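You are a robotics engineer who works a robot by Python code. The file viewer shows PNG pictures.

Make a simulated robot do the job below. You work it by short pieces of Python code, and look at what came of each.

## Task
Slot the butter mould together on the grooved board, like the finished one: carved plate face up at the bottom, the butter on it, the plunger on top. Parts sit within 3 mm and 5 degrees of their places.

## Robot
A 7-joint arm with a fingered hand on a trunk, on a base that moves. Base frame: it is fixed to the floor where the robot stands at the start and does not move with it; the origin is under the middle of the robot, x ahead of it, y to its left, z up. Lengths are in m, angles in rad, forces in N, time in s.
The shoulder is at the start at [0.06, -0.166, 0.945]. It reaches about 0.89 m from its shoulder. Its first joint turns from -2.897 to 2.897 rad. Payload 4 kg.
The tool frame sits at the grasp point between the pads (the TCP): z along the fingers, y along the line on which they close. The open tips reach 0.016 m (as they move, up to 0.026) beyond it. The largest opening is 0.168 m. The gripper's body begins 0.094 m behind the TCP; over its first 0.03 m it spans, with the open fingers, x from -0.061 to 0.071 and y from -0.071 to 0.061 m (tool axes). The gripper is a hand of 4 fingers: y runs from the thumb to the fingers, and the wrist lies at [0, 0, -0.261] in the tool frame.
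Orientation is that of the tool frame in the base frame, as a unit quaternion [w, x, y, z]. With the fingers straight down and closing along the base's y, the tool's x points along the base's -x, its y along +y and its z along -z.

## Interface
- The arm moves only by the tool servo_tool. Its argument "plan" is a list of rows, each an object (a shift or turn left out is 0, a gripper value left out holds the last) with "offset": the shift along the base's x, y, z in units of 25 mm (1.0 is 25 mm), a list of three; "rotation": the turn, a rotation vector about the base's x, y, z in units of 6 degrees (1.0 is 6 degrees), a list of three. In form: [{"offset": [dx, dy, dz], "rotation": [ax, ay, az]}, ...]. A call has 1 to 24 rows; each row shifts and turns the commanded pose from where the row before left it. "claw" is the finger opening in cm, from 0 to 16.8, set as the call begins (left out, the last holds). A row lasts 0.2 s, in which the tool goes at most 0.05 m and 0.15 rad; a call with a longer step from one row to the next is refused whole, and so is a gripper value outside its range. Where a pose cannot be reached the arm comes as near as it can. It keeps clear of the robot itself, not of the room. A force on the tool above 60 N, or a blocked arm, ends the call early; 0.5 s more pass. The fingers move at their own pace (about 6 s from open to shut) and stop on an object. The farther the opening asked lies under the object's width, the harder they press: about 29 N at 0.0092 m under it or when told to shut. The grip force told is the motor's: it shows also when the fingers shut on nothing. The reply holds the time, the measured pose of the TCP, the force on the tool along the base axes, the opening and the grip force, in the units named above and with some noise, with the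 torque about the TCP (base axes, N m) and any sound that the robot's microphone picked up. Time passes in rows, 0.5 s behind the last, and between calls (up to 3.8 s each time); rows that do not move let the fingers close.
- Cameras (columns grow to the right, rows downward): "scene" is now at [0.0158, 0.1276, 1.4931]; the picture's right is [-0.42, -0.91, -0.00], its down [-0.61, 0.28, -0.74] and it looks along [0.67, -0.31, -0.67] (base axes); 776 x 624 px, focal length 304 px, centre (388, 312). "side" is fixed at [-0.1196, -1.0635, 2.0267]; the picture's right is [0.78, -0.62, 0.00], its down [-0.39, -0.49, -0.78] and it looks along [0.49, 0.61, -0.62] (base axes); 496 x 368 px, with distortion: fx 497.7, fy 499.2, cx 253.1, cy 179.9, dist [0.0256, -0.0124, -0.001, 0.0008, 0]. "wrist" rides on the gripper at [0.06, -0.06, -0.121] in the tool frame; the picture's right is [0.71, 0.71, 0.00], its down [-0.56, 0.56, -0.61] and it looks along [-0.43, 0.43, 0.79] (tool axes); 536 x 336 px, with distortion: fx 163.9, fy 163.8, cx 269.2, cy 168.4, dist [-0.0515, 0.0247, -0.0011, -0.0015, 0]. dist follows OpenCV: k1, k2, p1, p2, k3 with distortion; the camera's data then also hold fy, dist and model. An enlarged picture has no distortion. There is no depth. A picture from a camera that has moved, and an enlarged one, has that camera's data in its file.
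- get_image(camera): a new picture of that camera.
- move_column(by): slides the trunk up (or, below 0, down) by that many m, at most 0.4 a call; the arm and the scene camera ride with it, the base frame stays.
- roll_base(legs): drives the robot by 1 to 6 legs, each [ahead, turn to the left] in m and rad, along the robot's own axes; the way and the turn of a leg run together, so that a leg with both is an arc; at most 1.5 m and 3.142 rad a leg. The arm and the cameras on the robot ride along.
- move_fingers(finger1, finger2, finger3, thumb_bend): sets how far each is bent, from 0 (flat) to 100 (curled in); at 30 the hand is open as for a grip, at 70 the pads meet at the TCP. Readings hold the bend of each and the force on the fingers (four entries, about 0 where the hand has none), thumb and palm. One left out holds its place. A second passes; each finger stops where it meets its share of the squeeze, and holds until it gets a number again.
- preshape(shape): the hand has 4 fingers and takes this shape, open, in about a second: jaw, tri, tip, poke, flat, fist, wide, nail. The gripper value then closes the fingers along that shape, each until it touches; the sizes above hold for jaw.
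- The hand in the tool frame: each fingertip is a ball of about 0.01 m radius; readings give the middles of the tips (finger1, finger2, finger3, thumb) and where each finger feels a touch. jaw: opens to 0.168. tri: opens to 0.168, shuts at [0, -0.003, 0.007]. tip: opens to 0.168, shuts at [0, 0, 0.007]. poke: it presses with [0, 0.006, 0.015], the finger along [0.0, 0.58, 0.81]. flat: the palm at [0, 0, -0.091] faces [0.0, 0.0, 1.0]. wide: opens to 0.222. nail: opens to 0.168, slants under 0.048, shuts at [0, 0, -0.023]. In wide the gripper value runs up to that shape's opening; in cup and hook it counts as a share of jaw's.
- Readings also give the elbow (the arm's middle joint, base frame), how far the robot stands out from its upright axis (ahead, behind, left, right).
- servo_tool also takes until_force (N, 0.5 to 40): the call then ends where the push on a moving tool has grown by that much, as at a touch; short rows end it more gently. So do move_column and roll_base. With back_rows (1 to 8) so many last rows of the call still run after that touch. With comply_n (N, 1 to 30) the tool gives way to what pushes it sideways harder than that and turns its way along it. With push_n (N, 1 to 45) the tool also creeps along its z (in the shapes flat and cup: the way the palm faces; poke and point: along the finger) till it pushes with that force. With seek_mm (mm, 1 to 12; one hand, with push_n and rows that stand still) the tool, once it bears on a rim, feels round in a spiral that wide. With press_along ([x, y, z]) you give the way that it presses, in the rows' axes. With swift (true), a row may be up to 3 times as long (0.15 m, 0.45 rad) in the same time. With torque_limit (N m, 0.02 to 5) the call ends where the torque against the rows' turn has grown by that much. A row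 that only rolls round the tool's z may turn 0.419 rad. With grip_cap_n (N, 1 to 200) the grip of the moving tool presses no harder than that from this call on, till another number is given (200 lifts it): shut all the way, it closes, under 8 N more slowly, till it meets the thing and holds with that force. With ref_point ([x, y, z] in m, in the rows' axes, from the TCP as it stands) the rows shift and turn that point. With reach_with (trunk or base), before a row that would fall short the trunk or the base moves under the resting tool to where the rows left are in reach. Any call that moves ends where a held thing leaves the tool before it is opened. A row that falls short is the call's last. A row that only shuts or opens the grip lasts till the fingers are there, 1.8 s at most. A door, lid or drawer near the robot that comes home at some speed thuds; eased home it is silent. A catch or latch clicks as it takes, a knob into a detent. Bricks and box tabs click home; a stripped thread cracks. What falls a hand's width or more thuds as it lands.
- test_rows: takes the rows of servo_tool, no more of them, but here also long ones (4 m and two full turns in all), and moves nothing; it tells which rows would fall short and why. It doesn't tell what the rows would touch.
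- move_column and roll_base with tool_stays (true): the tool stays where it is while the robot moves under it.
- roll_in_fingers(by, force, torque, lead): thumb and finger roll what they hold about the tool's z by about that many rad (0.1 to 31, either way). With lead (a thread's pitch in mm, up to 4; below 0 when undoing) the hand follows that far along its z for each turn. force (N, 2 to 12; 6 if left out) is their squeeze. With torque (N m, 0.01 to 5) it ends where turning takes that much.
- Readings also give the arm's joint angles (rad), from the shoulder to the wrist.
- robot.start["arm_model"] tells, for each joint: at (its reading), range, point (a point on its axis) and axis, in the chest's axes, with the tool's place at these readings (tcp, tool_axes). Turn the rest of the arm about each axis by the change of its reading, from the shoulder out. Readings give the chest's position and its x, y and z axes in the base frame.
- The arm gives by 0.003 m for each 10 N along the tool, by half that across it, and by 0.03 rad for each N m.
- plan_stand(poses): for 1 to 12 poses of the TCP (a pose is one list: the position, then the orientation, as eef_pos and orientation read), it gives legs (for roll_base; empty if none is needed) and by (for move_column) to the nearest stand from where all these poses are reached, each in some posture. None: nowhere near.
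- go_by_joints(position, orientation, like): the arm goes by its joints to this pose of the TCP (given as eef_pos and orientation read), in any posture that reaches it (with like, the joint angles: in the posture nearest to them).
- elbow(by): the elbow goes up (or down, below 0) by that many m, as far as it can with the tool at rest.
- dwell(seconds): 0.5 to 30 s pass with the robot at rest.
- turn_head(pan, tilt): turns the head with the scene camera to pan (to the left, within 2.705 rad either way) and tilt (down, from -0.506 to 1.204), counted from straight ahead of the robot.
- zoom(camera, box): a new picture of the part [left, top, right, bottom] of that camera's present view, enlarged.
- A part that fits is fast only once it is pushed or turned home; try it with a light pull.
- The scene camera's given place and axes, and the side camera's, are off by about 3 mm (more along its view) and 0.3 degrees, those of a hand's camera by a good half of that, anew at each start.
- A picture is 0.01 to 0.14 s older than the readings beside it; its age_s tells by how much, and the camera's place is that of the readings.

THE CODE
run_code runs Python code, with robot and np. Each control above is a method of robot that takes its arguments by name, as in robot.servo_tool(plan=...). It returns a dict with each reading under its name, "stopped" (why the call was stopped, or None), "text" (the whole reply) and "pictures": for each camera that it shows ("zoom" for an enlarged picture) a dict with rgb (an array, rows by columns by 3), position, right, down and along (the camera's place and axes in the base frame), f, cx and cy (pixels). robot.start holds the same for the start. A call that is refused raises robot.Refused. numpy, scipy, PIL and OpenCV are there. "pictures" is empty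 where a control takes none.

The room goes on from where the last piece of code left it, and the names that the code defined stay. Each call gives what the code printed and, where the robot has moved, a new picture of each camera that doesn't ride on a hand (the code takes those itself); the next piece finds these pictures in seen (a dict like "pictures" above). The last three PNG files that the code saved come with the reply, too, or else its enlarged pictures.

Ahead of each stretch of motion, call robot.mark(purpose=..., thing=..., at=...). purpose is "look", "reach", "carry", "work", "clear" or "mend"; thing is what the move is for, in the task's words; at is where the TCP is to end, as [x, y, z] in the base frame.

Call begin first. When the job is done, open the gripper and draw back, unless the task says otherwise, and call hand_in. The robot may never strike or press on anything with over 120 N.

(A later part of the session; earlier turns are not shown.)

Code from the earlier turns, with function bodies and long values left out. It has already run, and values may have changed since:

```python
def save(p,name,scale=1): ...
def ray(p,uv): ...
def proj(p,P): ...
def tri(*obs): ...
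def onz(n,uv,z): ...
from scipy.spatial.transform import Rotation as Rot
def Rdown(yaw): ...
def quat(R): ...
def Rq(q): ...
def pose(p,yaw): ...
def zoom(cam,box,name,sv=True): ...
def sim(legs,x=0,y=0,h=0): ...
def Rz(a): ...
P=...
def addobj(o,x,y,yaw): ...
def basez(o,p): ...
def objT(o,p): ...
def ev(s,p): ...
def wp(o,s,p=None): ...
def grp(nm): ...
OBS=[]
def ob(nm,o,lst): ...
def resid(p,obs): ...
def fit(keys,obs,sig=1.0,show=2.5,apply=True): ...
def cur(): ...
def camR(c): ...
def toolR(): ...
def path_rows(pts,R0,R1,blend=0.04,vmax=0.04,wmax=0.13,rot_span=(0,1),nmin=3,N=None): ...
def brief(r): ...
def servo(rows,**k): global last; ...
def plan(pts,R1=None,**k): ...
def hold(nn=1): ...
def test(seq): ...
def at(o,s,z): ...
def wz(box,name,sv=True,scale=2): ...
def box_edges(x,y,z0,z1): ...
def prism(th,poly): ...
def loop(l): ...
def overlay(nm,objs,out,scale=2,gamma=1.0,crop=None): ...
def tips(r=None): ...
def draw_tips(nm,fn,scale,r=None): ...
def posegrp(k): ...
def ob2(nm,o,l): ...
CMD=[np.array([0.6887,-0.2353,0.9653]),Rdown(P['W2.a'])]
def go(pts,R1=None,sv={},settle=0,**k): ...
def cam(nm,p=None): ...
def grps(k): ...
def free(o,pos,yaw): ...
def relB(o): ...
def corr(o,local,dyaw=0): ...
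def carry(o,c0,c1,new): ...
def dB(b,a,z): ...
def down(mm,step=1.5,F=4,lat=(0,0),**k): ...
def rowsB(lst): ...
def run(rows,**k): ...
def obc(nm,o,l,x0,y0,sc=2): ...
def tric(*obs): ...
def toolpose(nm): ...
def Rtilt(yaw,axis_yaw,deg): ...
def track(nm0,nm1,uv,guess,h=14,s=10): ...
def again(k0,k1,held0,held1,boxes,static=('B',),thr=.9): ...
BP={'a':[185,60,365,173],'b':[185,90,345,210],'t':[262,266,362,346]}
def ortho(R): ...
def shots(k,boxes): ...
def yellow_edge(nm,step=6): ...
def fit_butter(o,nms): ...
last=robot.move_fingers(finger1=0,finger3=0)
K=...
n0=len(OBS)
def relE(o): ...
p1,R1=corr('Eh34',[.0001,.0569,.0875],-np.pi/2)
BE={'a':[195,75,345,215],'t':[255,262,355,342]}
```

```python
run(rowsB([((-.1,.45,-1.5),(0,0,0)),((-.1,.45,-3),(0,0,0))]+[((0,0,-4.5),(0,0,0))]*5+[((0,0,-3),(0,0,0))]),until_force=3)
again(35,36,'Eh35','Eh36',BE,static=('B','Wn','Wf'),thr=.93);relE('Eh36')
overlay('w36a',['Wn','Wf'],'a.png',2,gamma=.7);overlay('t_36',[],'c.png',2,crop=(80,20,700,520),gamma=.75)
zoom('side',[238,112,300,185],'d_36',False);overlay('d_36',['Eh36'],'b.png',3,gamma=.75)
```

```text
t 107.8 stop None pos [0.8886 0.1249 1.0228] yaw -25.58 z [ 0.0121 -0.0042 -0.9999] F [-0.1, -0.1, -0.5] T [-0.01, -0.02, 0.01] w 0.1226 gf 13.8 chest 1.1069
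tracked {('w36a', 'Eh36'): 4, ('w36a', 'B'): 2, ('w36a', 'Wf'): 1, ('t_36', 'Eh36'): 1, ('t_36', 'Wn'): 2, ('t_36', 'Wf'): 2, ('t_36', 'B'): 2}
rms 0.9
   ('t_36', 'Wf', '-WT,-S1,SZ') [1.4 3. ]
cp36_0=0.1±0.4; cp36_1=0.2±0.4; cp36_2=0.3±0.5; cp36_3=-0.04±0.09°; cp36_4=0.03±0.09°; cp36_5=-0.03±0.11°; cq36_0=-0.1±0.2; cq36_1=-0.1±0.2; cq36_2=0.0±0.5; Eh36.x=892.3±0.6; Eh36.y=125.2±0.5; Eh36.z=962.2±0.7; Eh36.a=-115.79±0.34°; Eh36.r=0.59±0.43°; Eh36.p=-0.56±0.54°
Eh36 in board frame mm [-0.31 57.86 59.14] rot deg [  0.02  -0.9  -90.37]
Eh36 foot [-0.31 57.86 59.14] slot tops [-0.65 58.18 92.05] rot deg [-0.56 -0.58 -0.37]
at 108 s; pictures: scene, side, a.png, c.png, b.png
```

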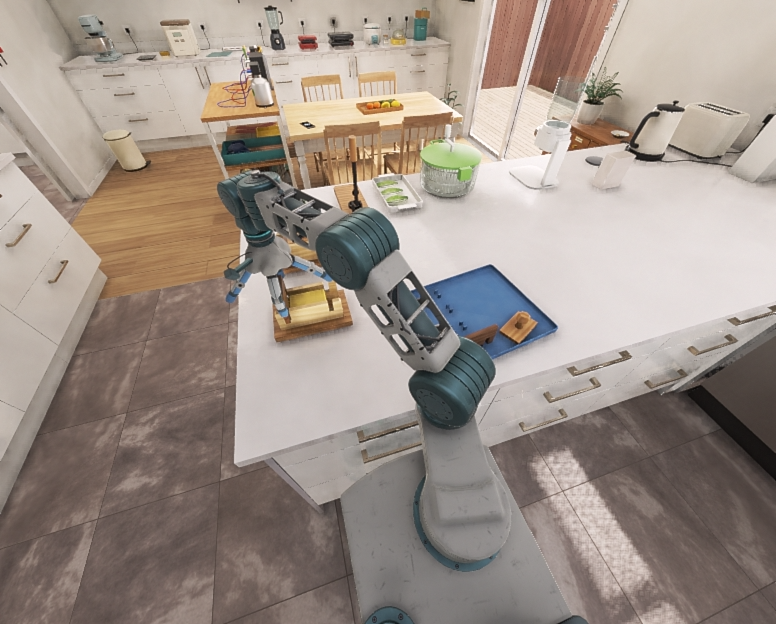

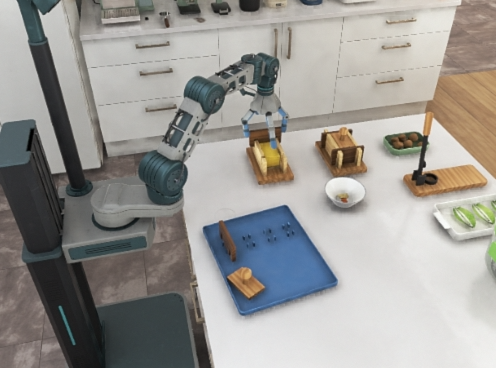

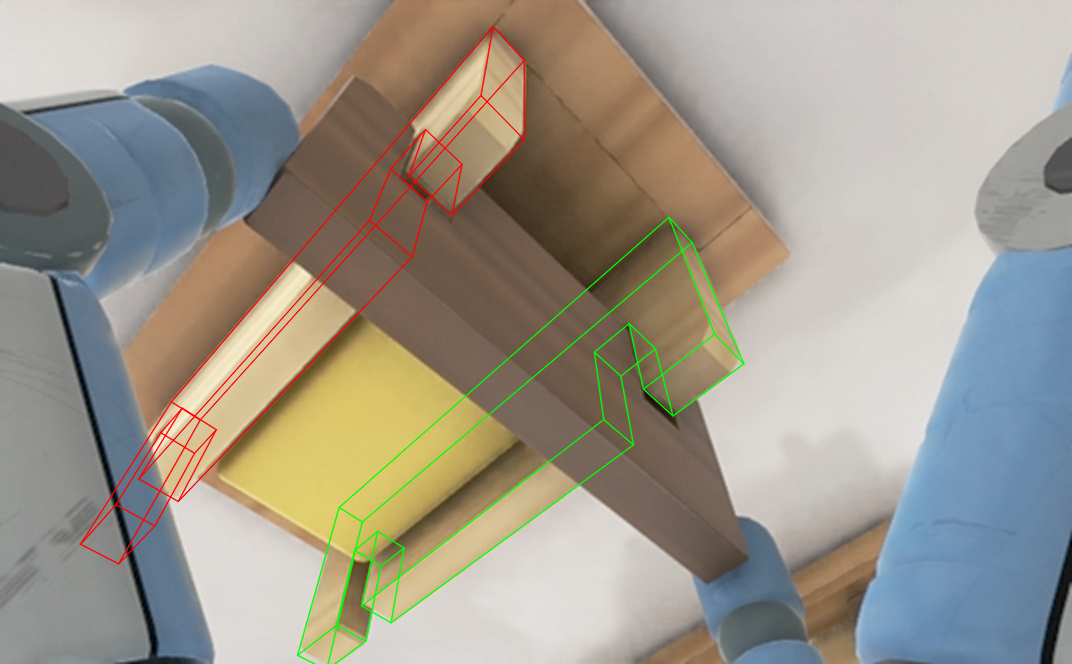

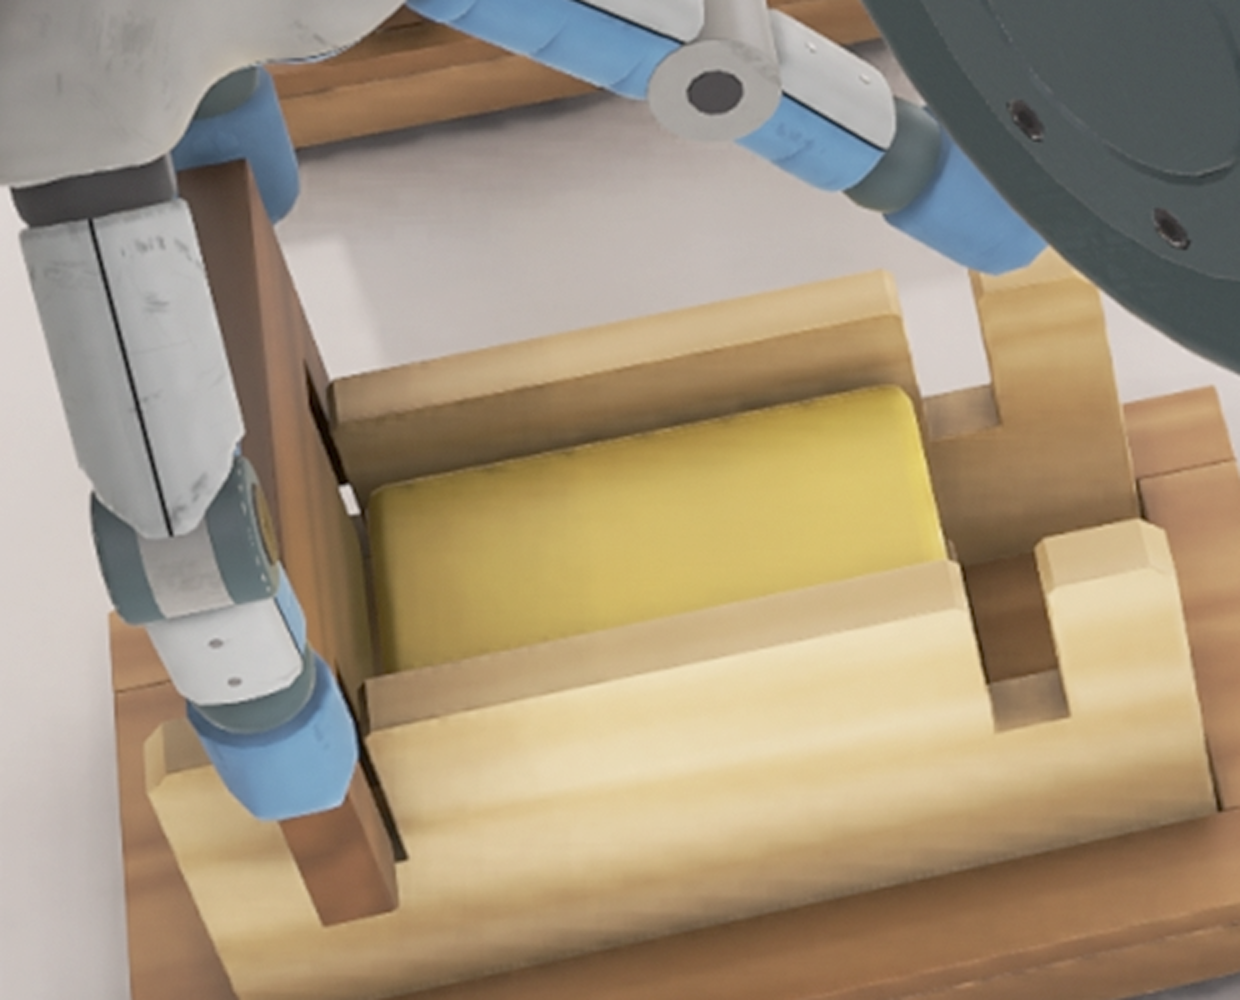

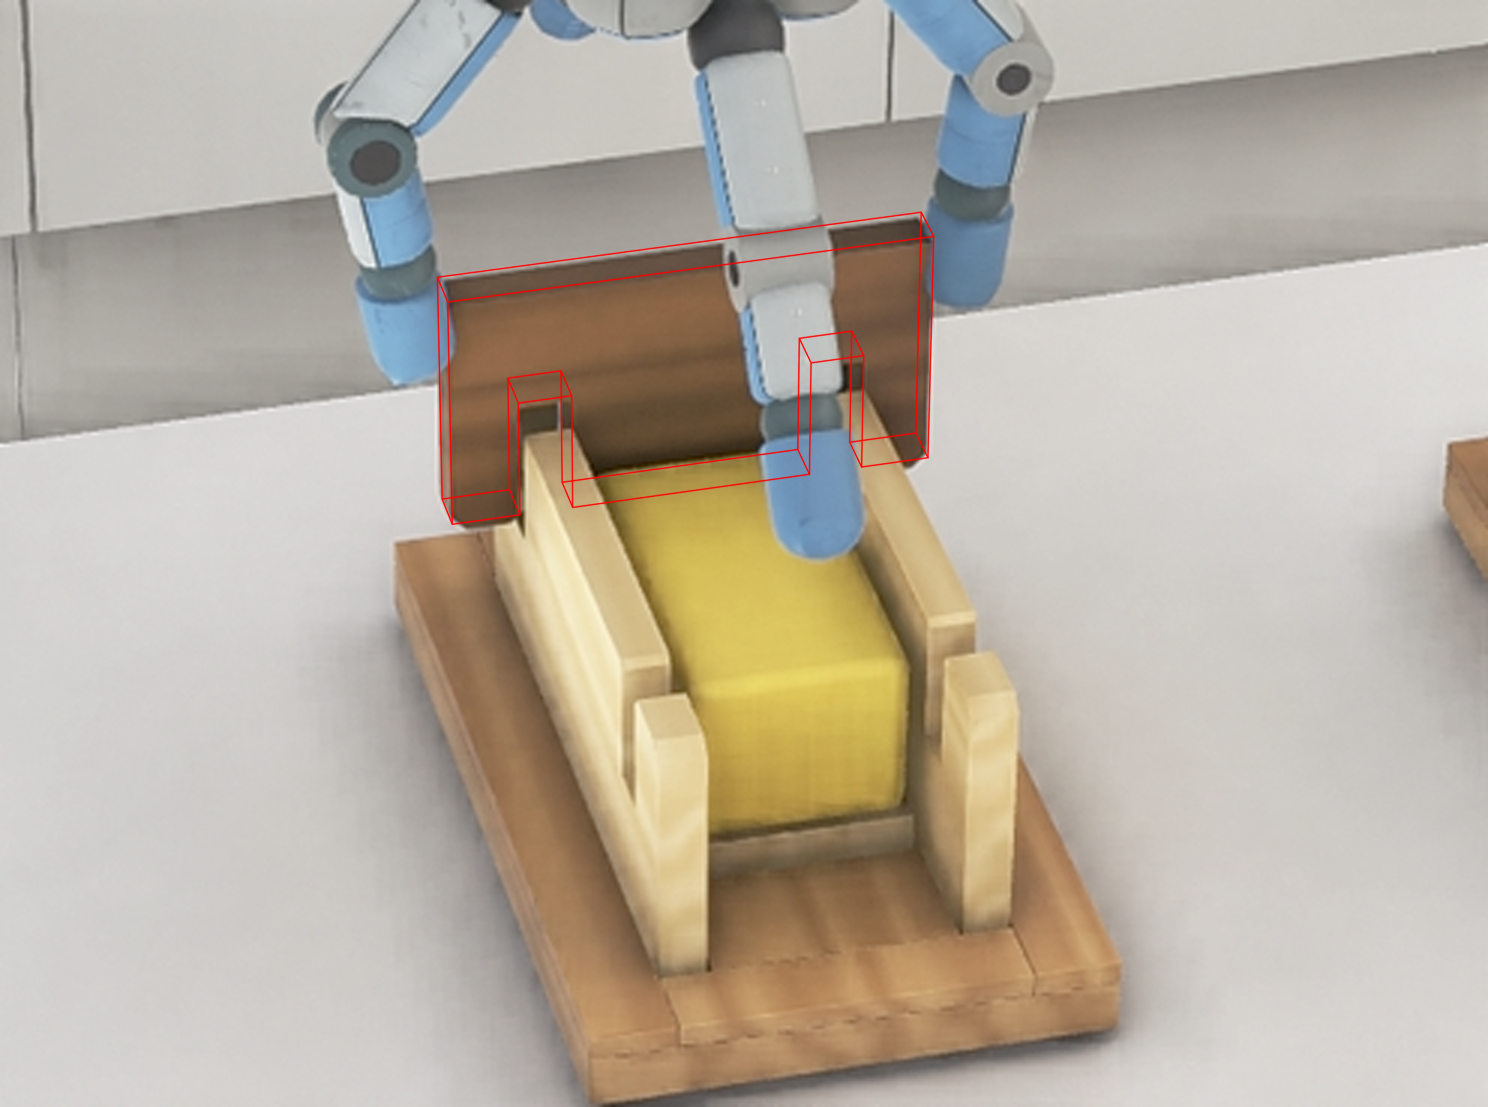

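```python
run(rowsB([((.45,-.25,-1.5),(.1,.15,.05))]*3),until_force=3)
again(36,37,'Eh36','Eh37',BE,static=('B',),thr=.93);relE('Eh37')
overlay('w37a',[],'a.png',2,gamma=.7);overlay('t_37',[],'c.png',2,crop=(80,120,700,520),gamma=.75)
zoom('side',[238,112,300,185],'d_37',False);overlay('d_37',[],'b.png',3,gamma=.75,crop=(100,50,400,369))
```

```text
t 108.7 stop None pos [0.8897 0.1224 1.0169] yaw -25.48 z [ 0.0034  0.0021 -1.    ] F [0.3, 1.1, -0.7] T [-0.03, -0.02, 0.02] w 0.1226 gf 13.7 chest 1.1069
tracked {('w37a', 'Eh37'): 4, ('w37a', 'B'): 2, ('t_37', 'Eh37'): 1, ('t_37', 'B'): 2}
rms 0.69
cp37_0=-0.0±0.4; cp37_1=0.2±0.4; cp37_2=-0.1±0.5; cp37_3=-0.01±0.09°; cp37_4=0.00±0.10°; cp37_5=-0.02±0.11°; cq37_0=-0.2±0.3; cq37_1=0.1±0.2; cq37_2=-0.0±0.5; Eh37.x=892.4±0.6; Eh37.y=123.9±0.5; Eh37.z=961.2±0.8; Eh37.a=-116.02±0.36°; Eh37.r=-0.01±0.43°; Eh37.p=-0.81±0.55°
Eh37 in board frame mm [ 0.42 56.76 58.1 ] rot deg [ -0.65  -0.62 -90.6 ]
Eh37 foot [ 0.42 56.76 58.1 ] slot tops [ 0.43 57.23 91.02] rot deg [-0.81  0.02 -0.6 ]
at 109 s; pictures: scene, side, a.png, c.png, b.png
```

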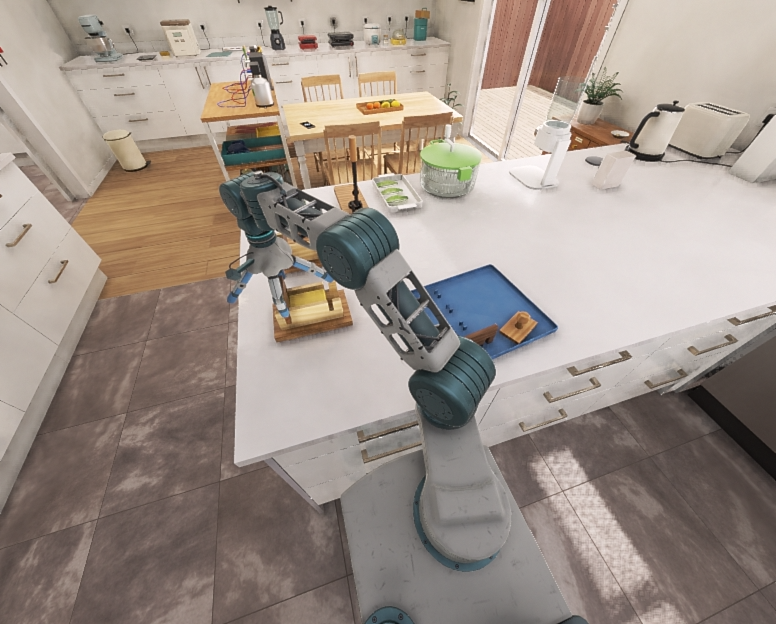

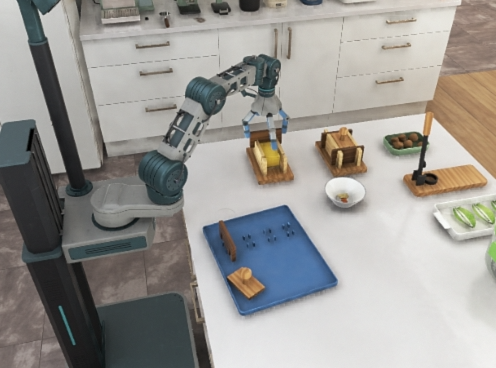

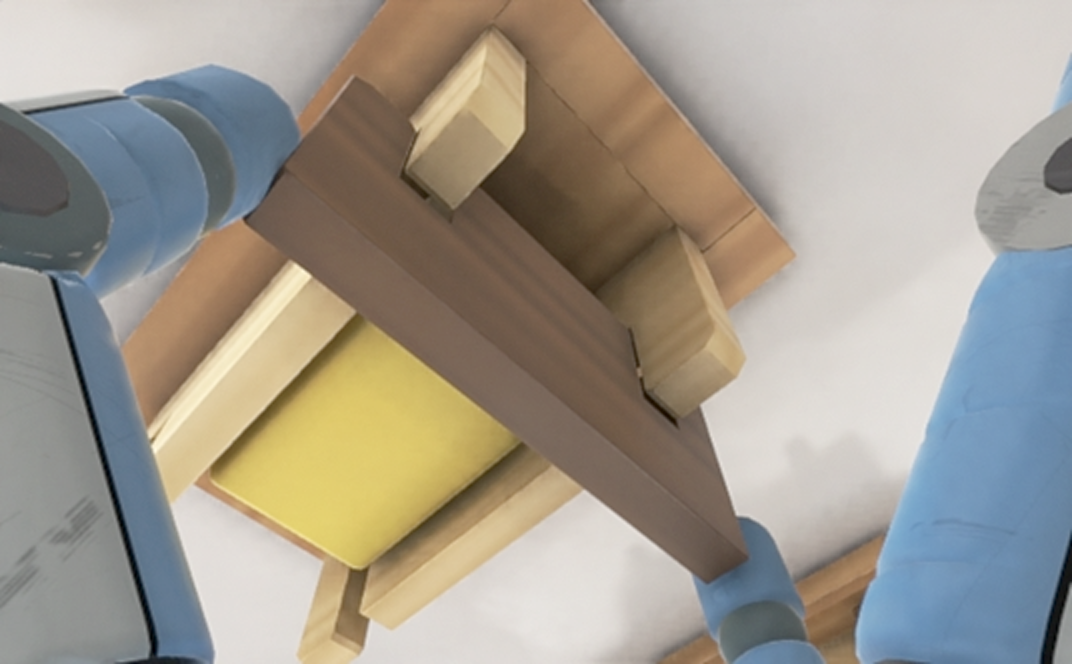

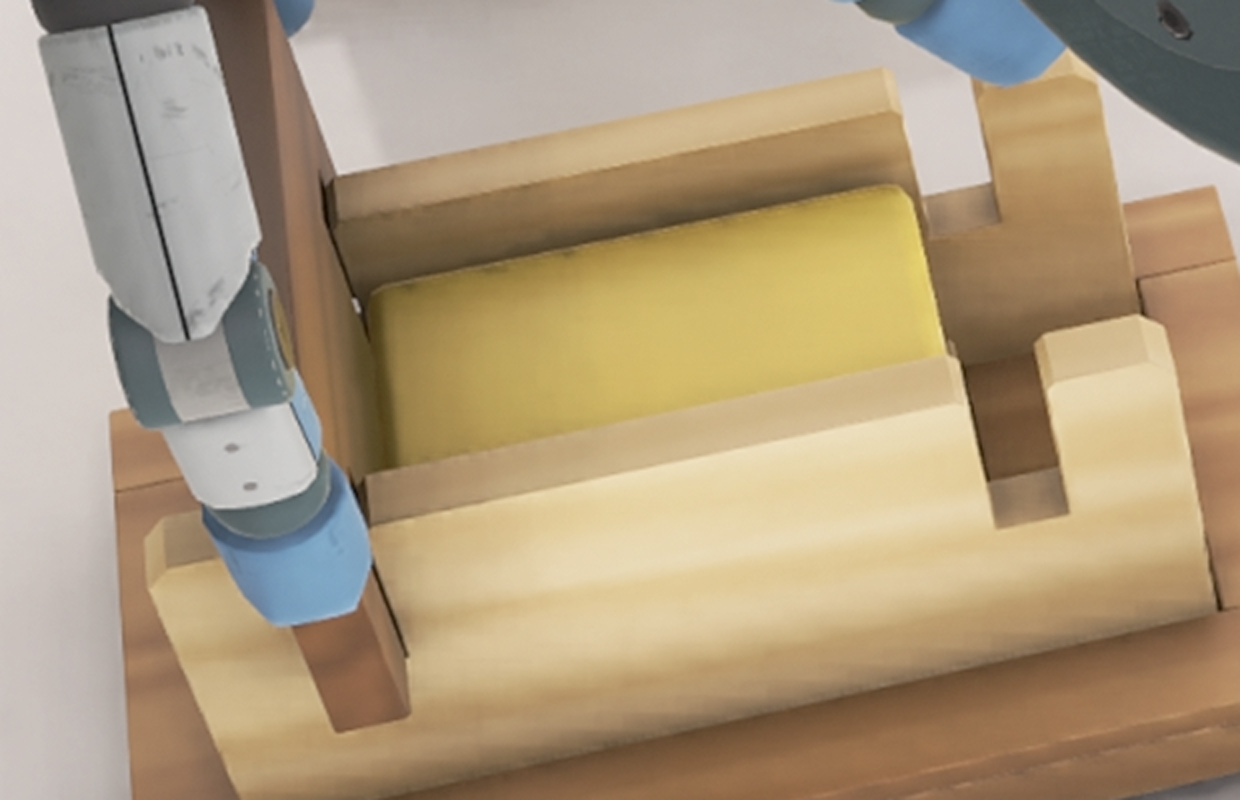

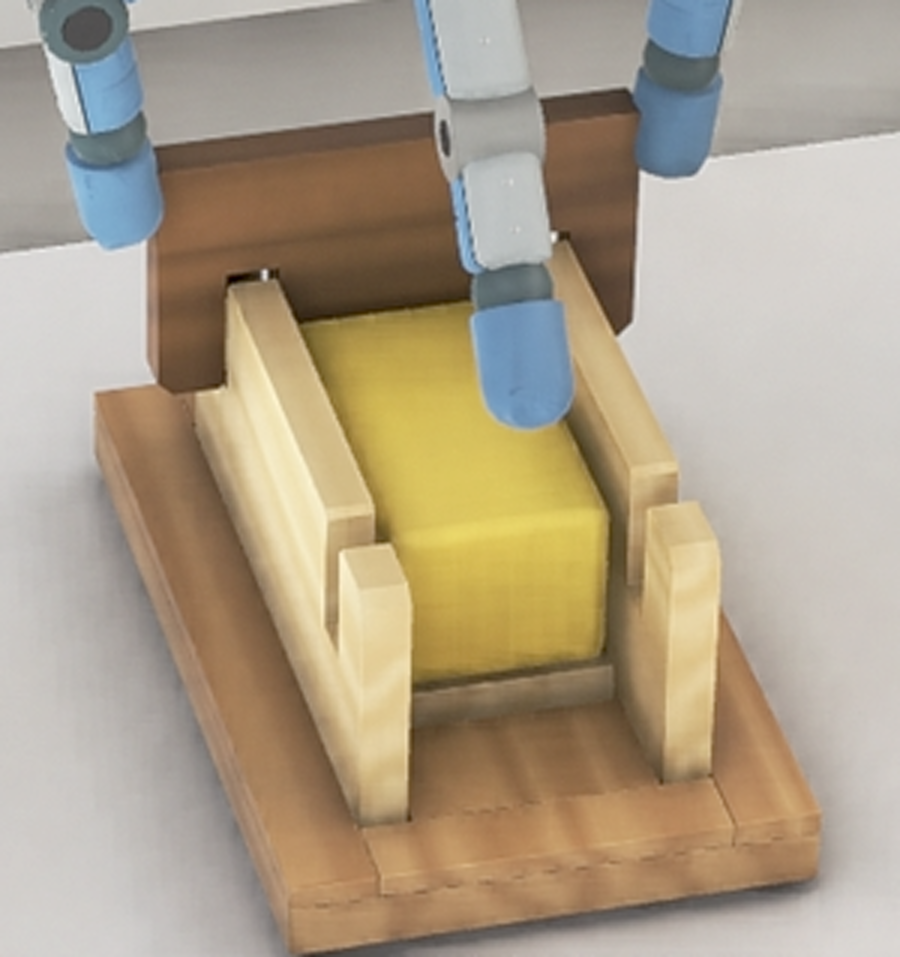

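```python
run(rowsB([((0,0,-2),(0,0,0))]*3+[((0,0,-4),(0,0,0))]*6+[((0,0,-1.5),(0,0,0))]*7),until_force=6)
print(last['finger forces'],last['touch'])
shots(38,BE);free('El',wp('B','0,.0569,.0196'),P['B.a']-np.pi/2)
overlay('w38a',['El'],'a.png',2,gamma=.7);overlay('t_38',['El'],'c.png',2,crop=(80,90,750,600),gamma=.75)
zoom('side',[238,112,300,185],'d_38',False);overlay('d_38',[],'b.png',3,gamma=.75,crop=(100,50,400,369))
```

```text
t 112.3 stop stopped in row 15: the force on the tool changed by as much as was asked; the commanded pose now lies on the row's line, as far along as the tool got pos [0.8888 0.1222 0.9834] yaw -25.48 z [ 0.0034  0.0021 -1.    ] F [0.1, 0.1, 1.5] T [-0.03, -0.05, 0.02] w 0.1226 gf 14.0 chest 1.1068
[0.0, 14.2, 0.0, 0.1, 14.0, 0.0] [None, [0.0009, 0.0618, 0.0069], None, [0.0002, -0.0607, 0.0062]]
at 112 s; pictures: scene, side, a.png, c.png, b.png
```

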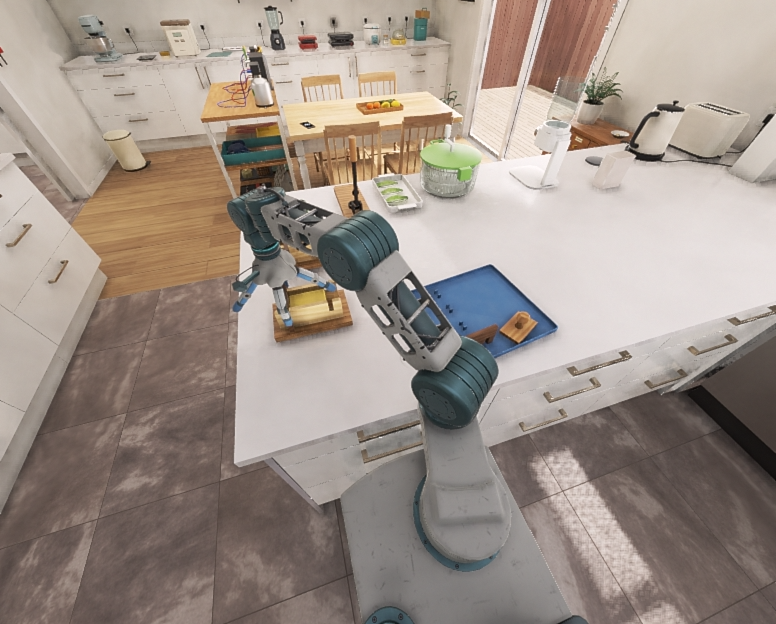

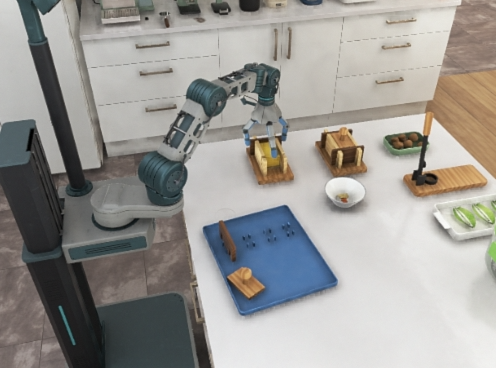

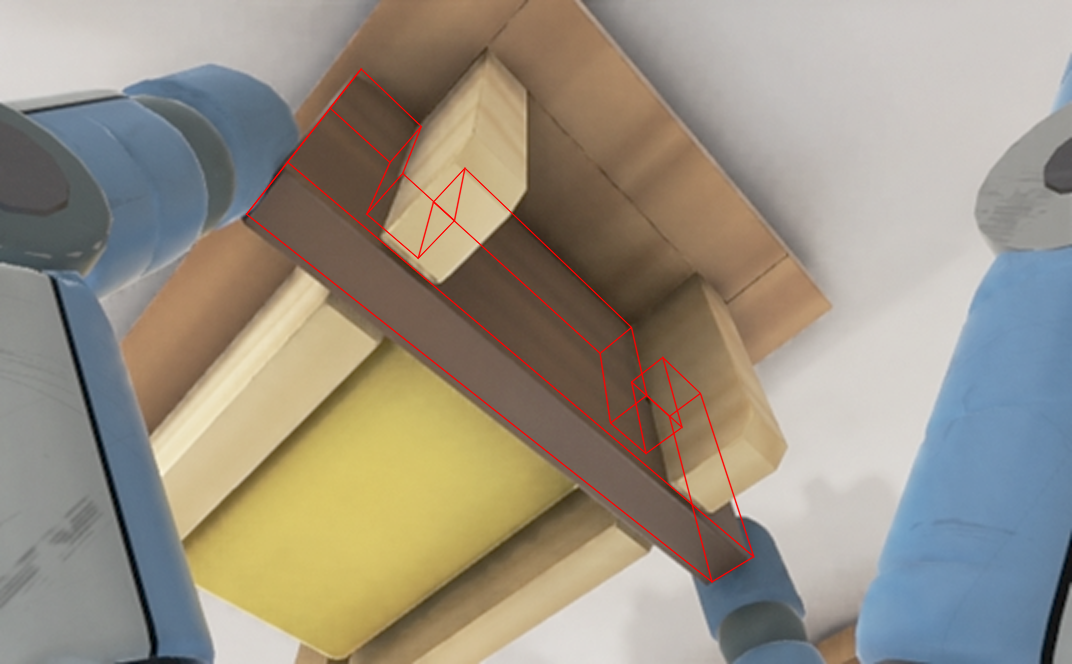

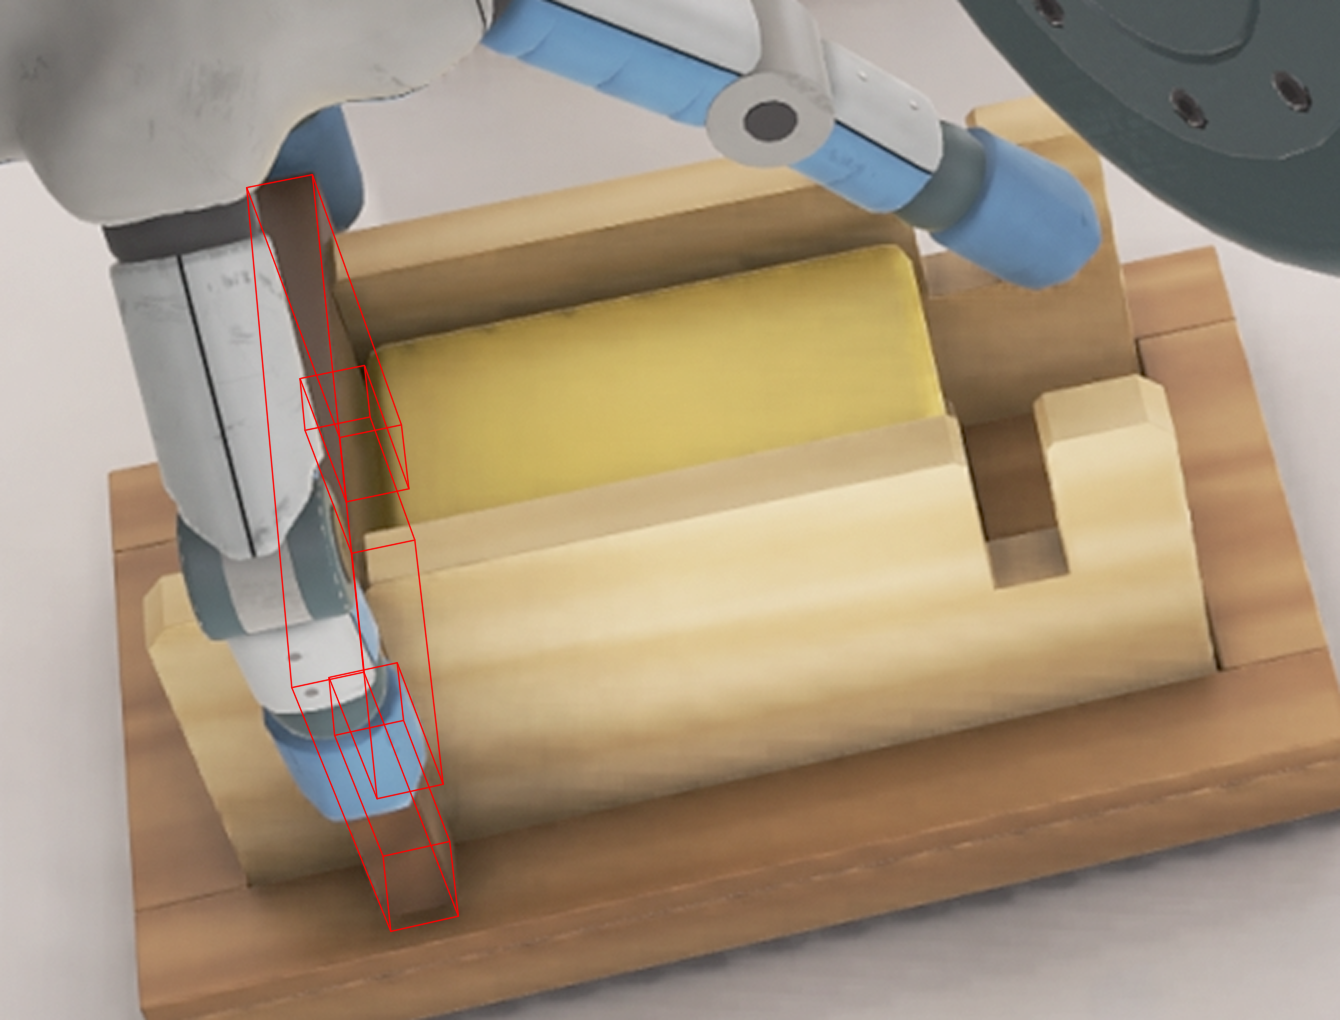

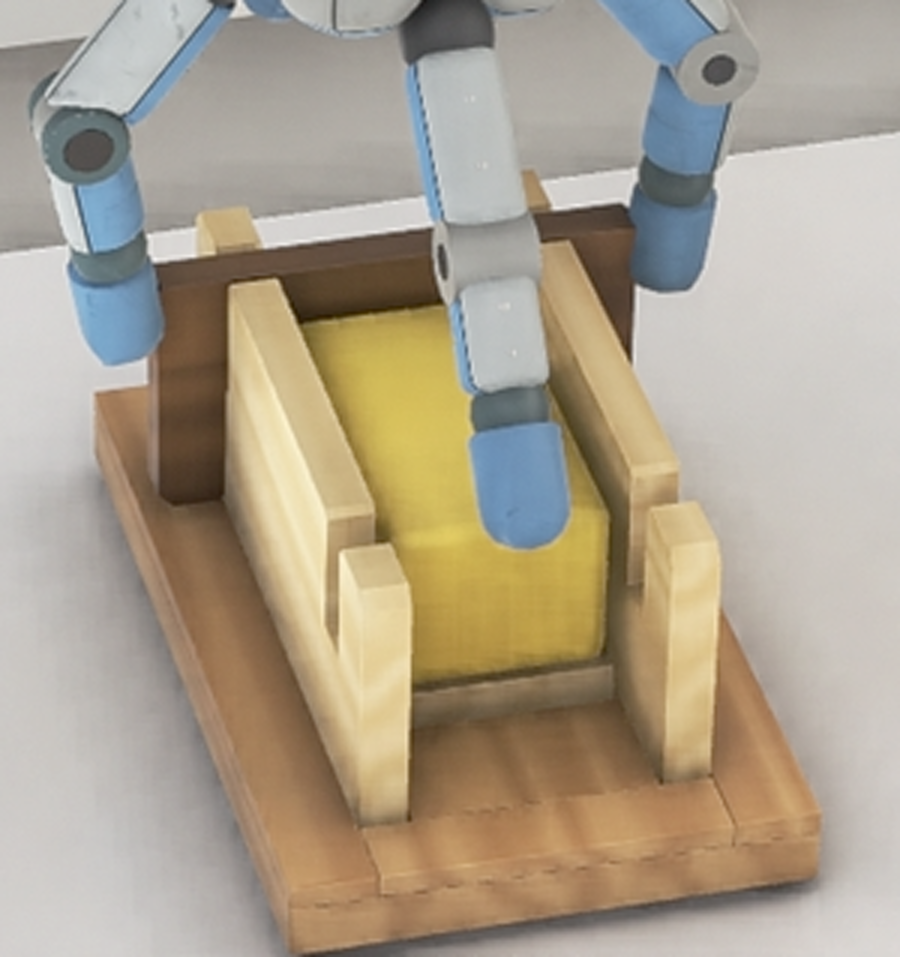

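```python
robot.mark(purpose='clear',thing='first end wall',at=(CMD[0]+[0,0,.035]).tolist())
run(hold(3)+path_rows([CMD[0],CMD[0]+[0,0,.035]],CMD[1],CMD[1],N=3),claw=14.0)
CMD[1]=ortho(toolpose('w38a')[1]+toolpose('w37a')[1]);print(CMD[0])
g=at('E1','0,-.0005,0',1.0);ye=P['E1.a']+np.pi/2
robot.mark(purpose='reach',thing='second end wall of the mould',at=at('E1','.0007,-.0005,0',.968).tolist())
go([np.r_[CMD[0][:2],1.035],np.r_[g[:2],1.03],g],Rtilt(ye,ye,6),blend=[(.016,.05),(.06,.025)],vmax=.045,rot_span=(.25,.88))
print(last['fingertips'],CMD[0])
wz([170,70,380,220],'w39a',False);overlay('w39a',['E1'],'a.png',2,gamma=.7);print(toolpose('w39a'))
zoom('scene',BP['t'],'t_39',False);overlay('t_39',[],'c.png',2,crop=(70,90,720,600))
```

```text
t 114.5 stop None pos [0.8907 0.1229 1.0191] yaw -25.42 z [ 0.0023  0.0038 -1.    ] F [-0.1, 0.2, 0.1] T [0.0, 0.01, 0.0] w 0.1402 gf 0.0 chest 1.1069
[0.8892 0.1216 1.0184]
t 119.8 stop None pos [ 0.4967 -0.1721  1.0189] yaw 72.71 z [-0.102   0.0337 -0.9942] F [0.3, 0.5, -0.1] T [0.0, -0.01, -0.01] w 0.1402 gf 0.0 chest 1.1069
t 120.8 stop None pos [ 0.492  -0.1766  0.9999] yaw 72.71 z [-0.1039  0.034  -0.994 ] F [0.7, 0.1, 0.3] T [-0.01, 0.02, 0.01] w 0.1402 gf 0.0 chest 1.1065
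[[0.1243, 0.0004, -0.0132], [-0.0009, 0.0788, 0.007], [-0.1232, -0.001, -0.0133], [-0.0006, -0.0802, 0.007]] [ 0.4911 -0.1762  1.    ]
(array([ 0.4934, -0.1757,  1.002 ]), array([[-0.9488,  0.298 , -0.1045],
       [ 0.296 ,  0.9545,  0.034 ],
       [ 0.1099,  0.0013, -0.994 ]]))
at 121 s; pictures: scene, side, a.png, c.png
```

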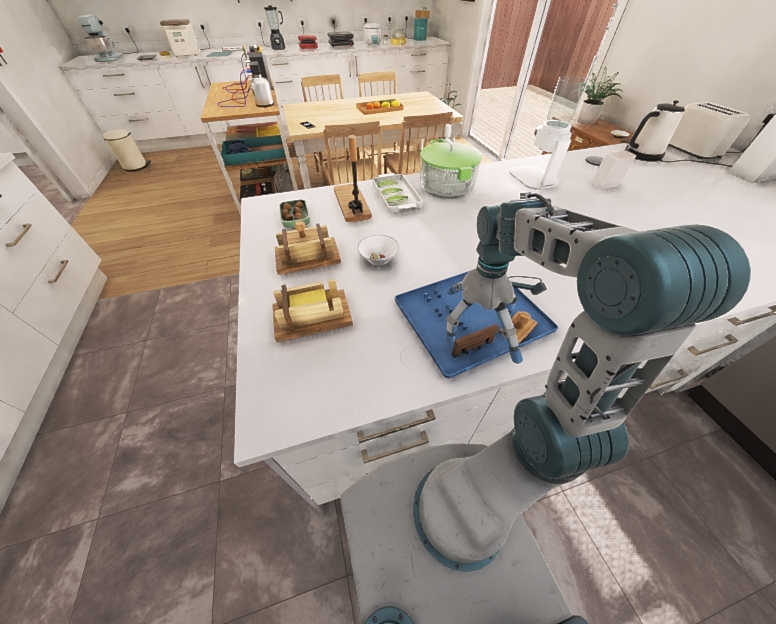

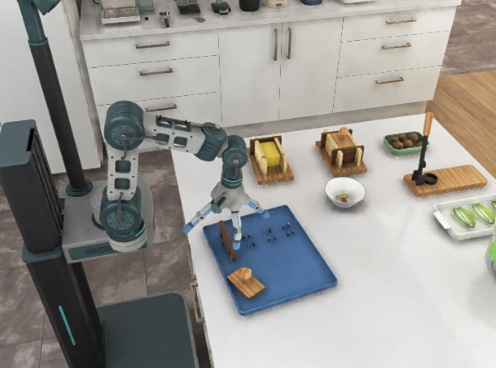

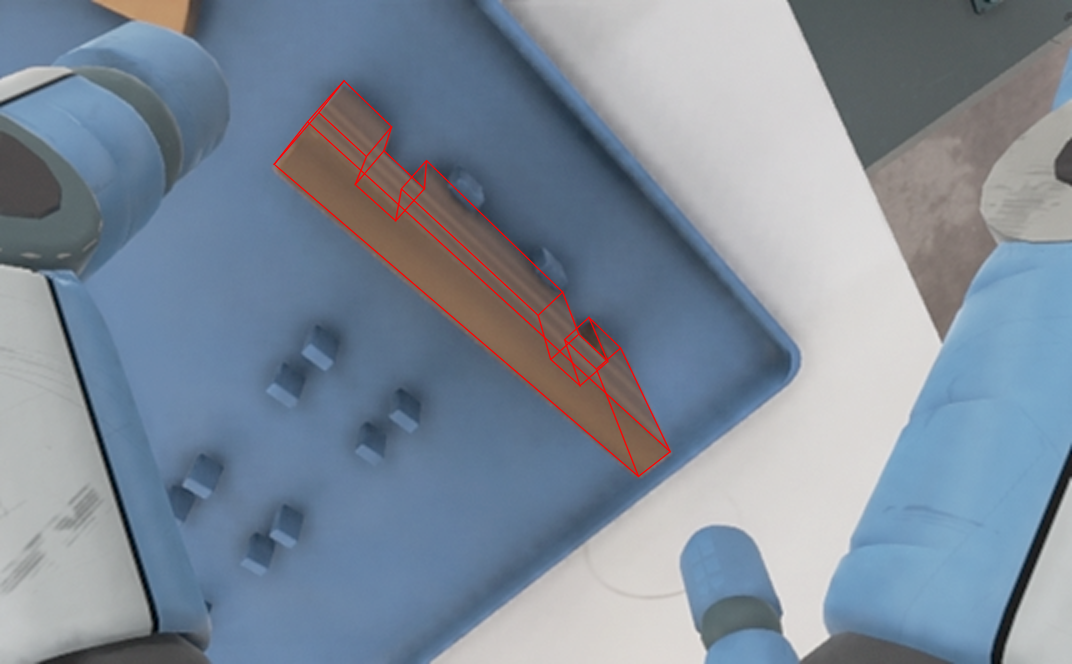

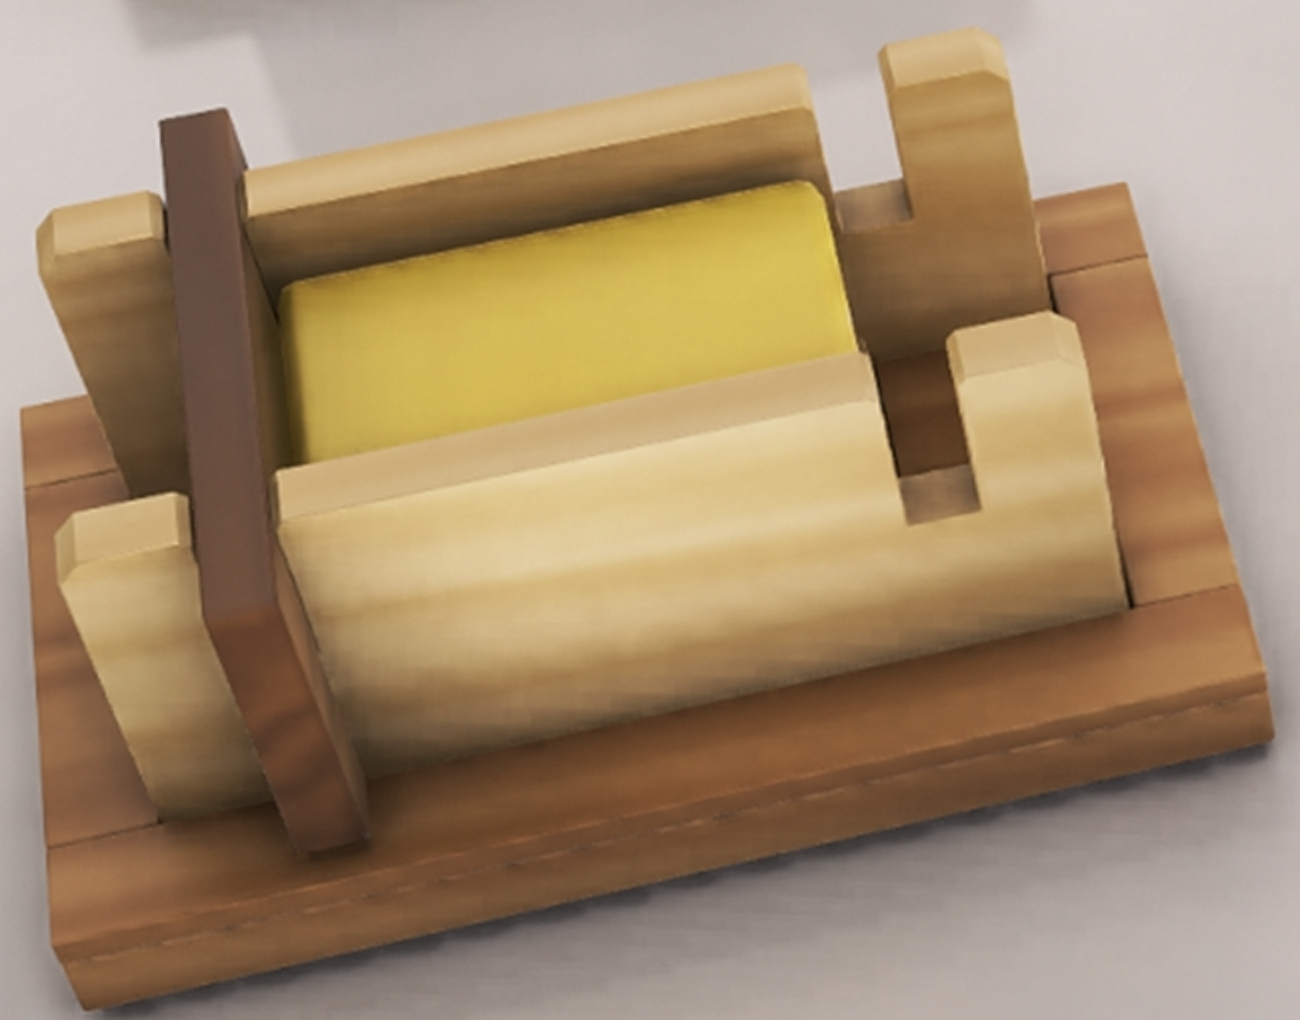

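```python
CMD[0]=np.array([0.4918,-0.1762,1.0005])
go([at('E1','.0007,-.0005,0',.968)],vmax=.013)
run(hold(1),claw=10.6,grip_cap_n=14);print(last.get('touch'),last['finger forces'],last['fingertips'])
last=robot.move_fingers(finger1=0,finger3=0);brief(last);print(last.get('touch'),last['finger forces'],last['fingertips'])
wz([170,70,380,220],'w40a',False);overlay('w40a',['E1'],'a.png',2,gamma=.7);print(toolpose('w40a')[0],CMD[0])
```

```text
t 121.8 stop None pos [ 0.4924 -0.1765  0.9705] yaw 72.71 z [-0.102   0.0337 -0.9942] F [0.7, 0.4, 0.7] T [0.02, -0.04, 0.01] w 0.1402 gf 0.0 chest 1.1065
t 123.1 stop None pos [ 0.4923 -0.1764  0.9705] yaw 72.71 z [-0.102   0.0337 -0.9942] F [-0.5, 0.4, 0.5] T [0.01, -0.01, 0.04] w 0.115 gf 13.6 chest 1.1065
[None, [0.0002, 0.061, 0.0071], None, [-0.0003, -0.0598, 0.006]] [0.0, 15.1, 0.0, 0.1, 15.2, 0.0] [[0.1123, 0.0008, -0.0029], [-0.0002, 0.0685, 0.0069], [-0.1118, 0.0002, -0.0039], [0.0002, -0.0672, 0.0058]]
t 124.0 stop None pos [ 0.4923 -0.1764  0.9705] yaw 72.71 z [-0.102   0.0337 -0.9942] F [0.6, 0.0, 0.4] T [0.01, 0.0, 0.0] w 0.1268 gf 13.9 chest 1.1065
[None, [0.0001, 0.0621, 0.0075], None, [-0.0001, -0.061, 0.006]] [0.0, 13.9, 0.1, 0.0, 13.8, 0.1] [[0.1237, 0.0002, -0.0121], [-0.0002, 0.0685, 0.0069], [-0.1249, 0.0005, -0.0137], [0.0002, -0.0672, 0.0058]]
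[ 0.4917 -0.1766  0.9714] [ 0.4918 -0.1764  0.968 ]
at 124 s; pictures: scene, side, a.png
```

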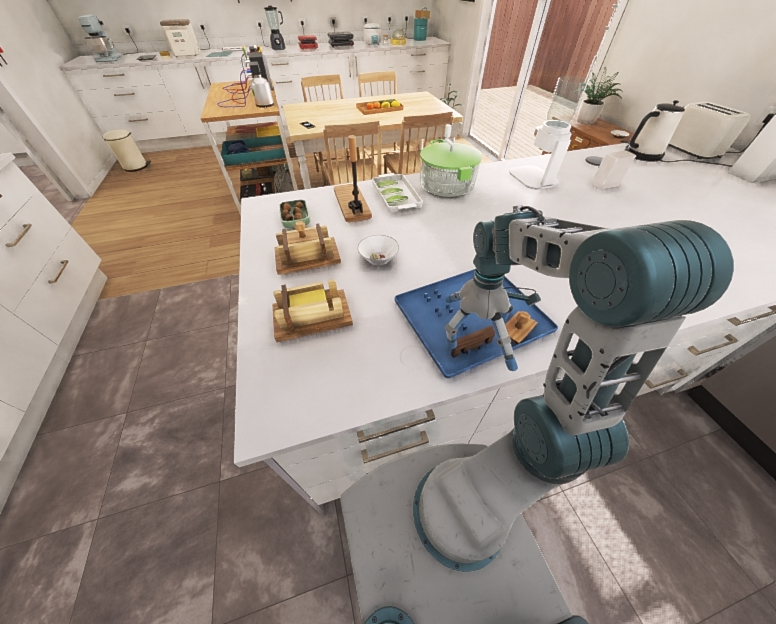

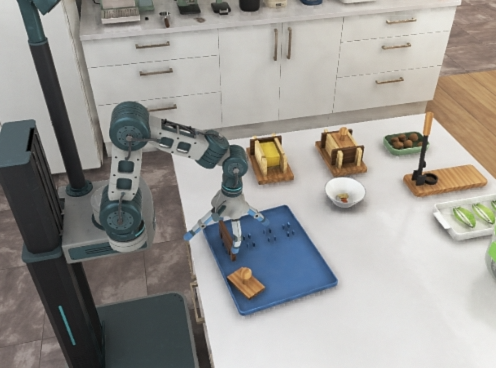

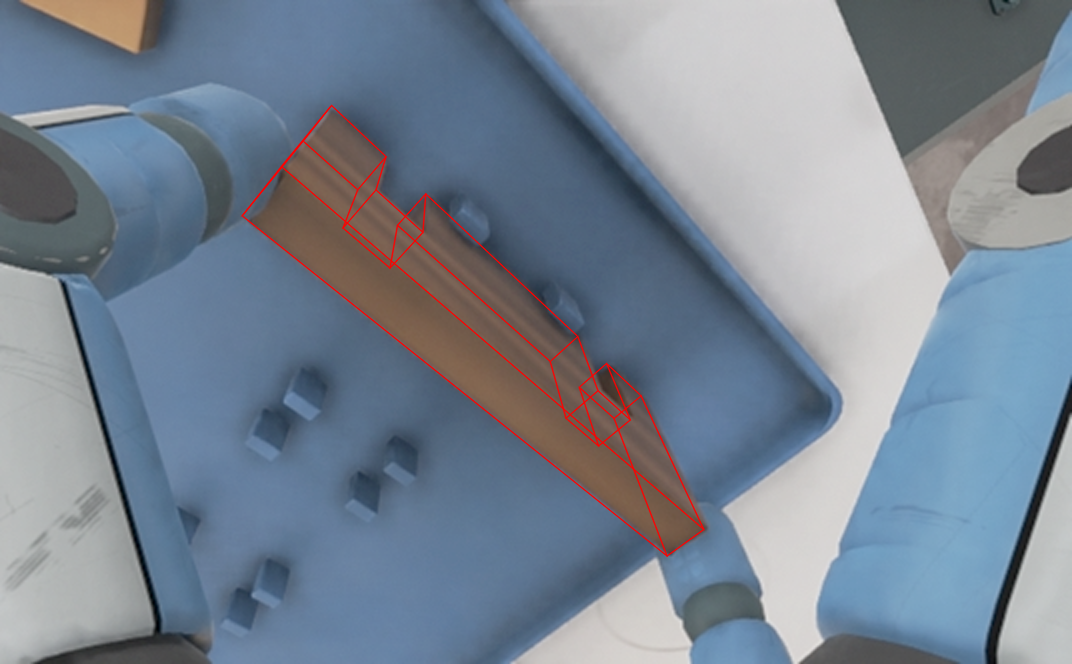

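```python
dR=Rz(P['B.a']-np.pi/2-P['E1.a'])
tgt=at('B','-.001,-.0572,0',1.061)
robot.mark(purpose='carry',thing='second end wall, into the right slots of the long walls',at=at('B','-.001,-.0568,0',.988).tolist())
go([np.r_[CMD[0][:2],1.06],np.r_[tgt[:2],1.075],tgt],dR@CMD[1],blend=[(.05,.04),(.04,.014)],vmax=.034,rot_span=(.14,.9),settle=1)
print(last.get('touch'),last['finger forces'],last['fingertips'],last['joint angles'])
BE={'a':[195,75,345,215],'t':[262,262,362,342]}
shots(41,BE);K=grps(41)+carry('E1','w40a','w41a','Eh41');relE('Eh41')
overlay('w41a',[],'a.png',2,gamma=.7);overlay('t_41',[],'c.png',2,crop=(80,20,740,560),gamma=.75)
zoom('side',[238,112,300,185],'d_41',False);overlay('d_41',[],'b.png',3,gamma=.75)
```

```text
t 128.9 stop None pos [0.8429 0.0218 1.0602] yaw -25.19 z [ 0.0461  0.1026 -0.9937] F [-0.2, 0.6, -1.1] T [-0.01, 0.01, -0.03] w 0.1274 gf 13.9 chest 1.107
[None, [-0.0004, 0.0615, 0.0071], None, [-0.0004, -0.06, 0.006]] [0.1, 13.7, 0.1, 0.0, 13.8, 0.0] [[0.1241, 0.0003, -0.0132], [-0.0002, 0.0685, 0.0069], [-0.1249, 0.0005, -0.0137], [0.0002, -0.0672, 0.0058]] [0.253, -0.503, 0.426, 1.311, -0.52, 1.351, 0.77]
Eh41 foot [ -0.59 -55.18  93.45] slot tops [ -0.54 -55.28 126.37] rot deg [0.17 0.08 0.11]
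at 129 s; pictures: scene, side, a.png, c.png, b.png
```

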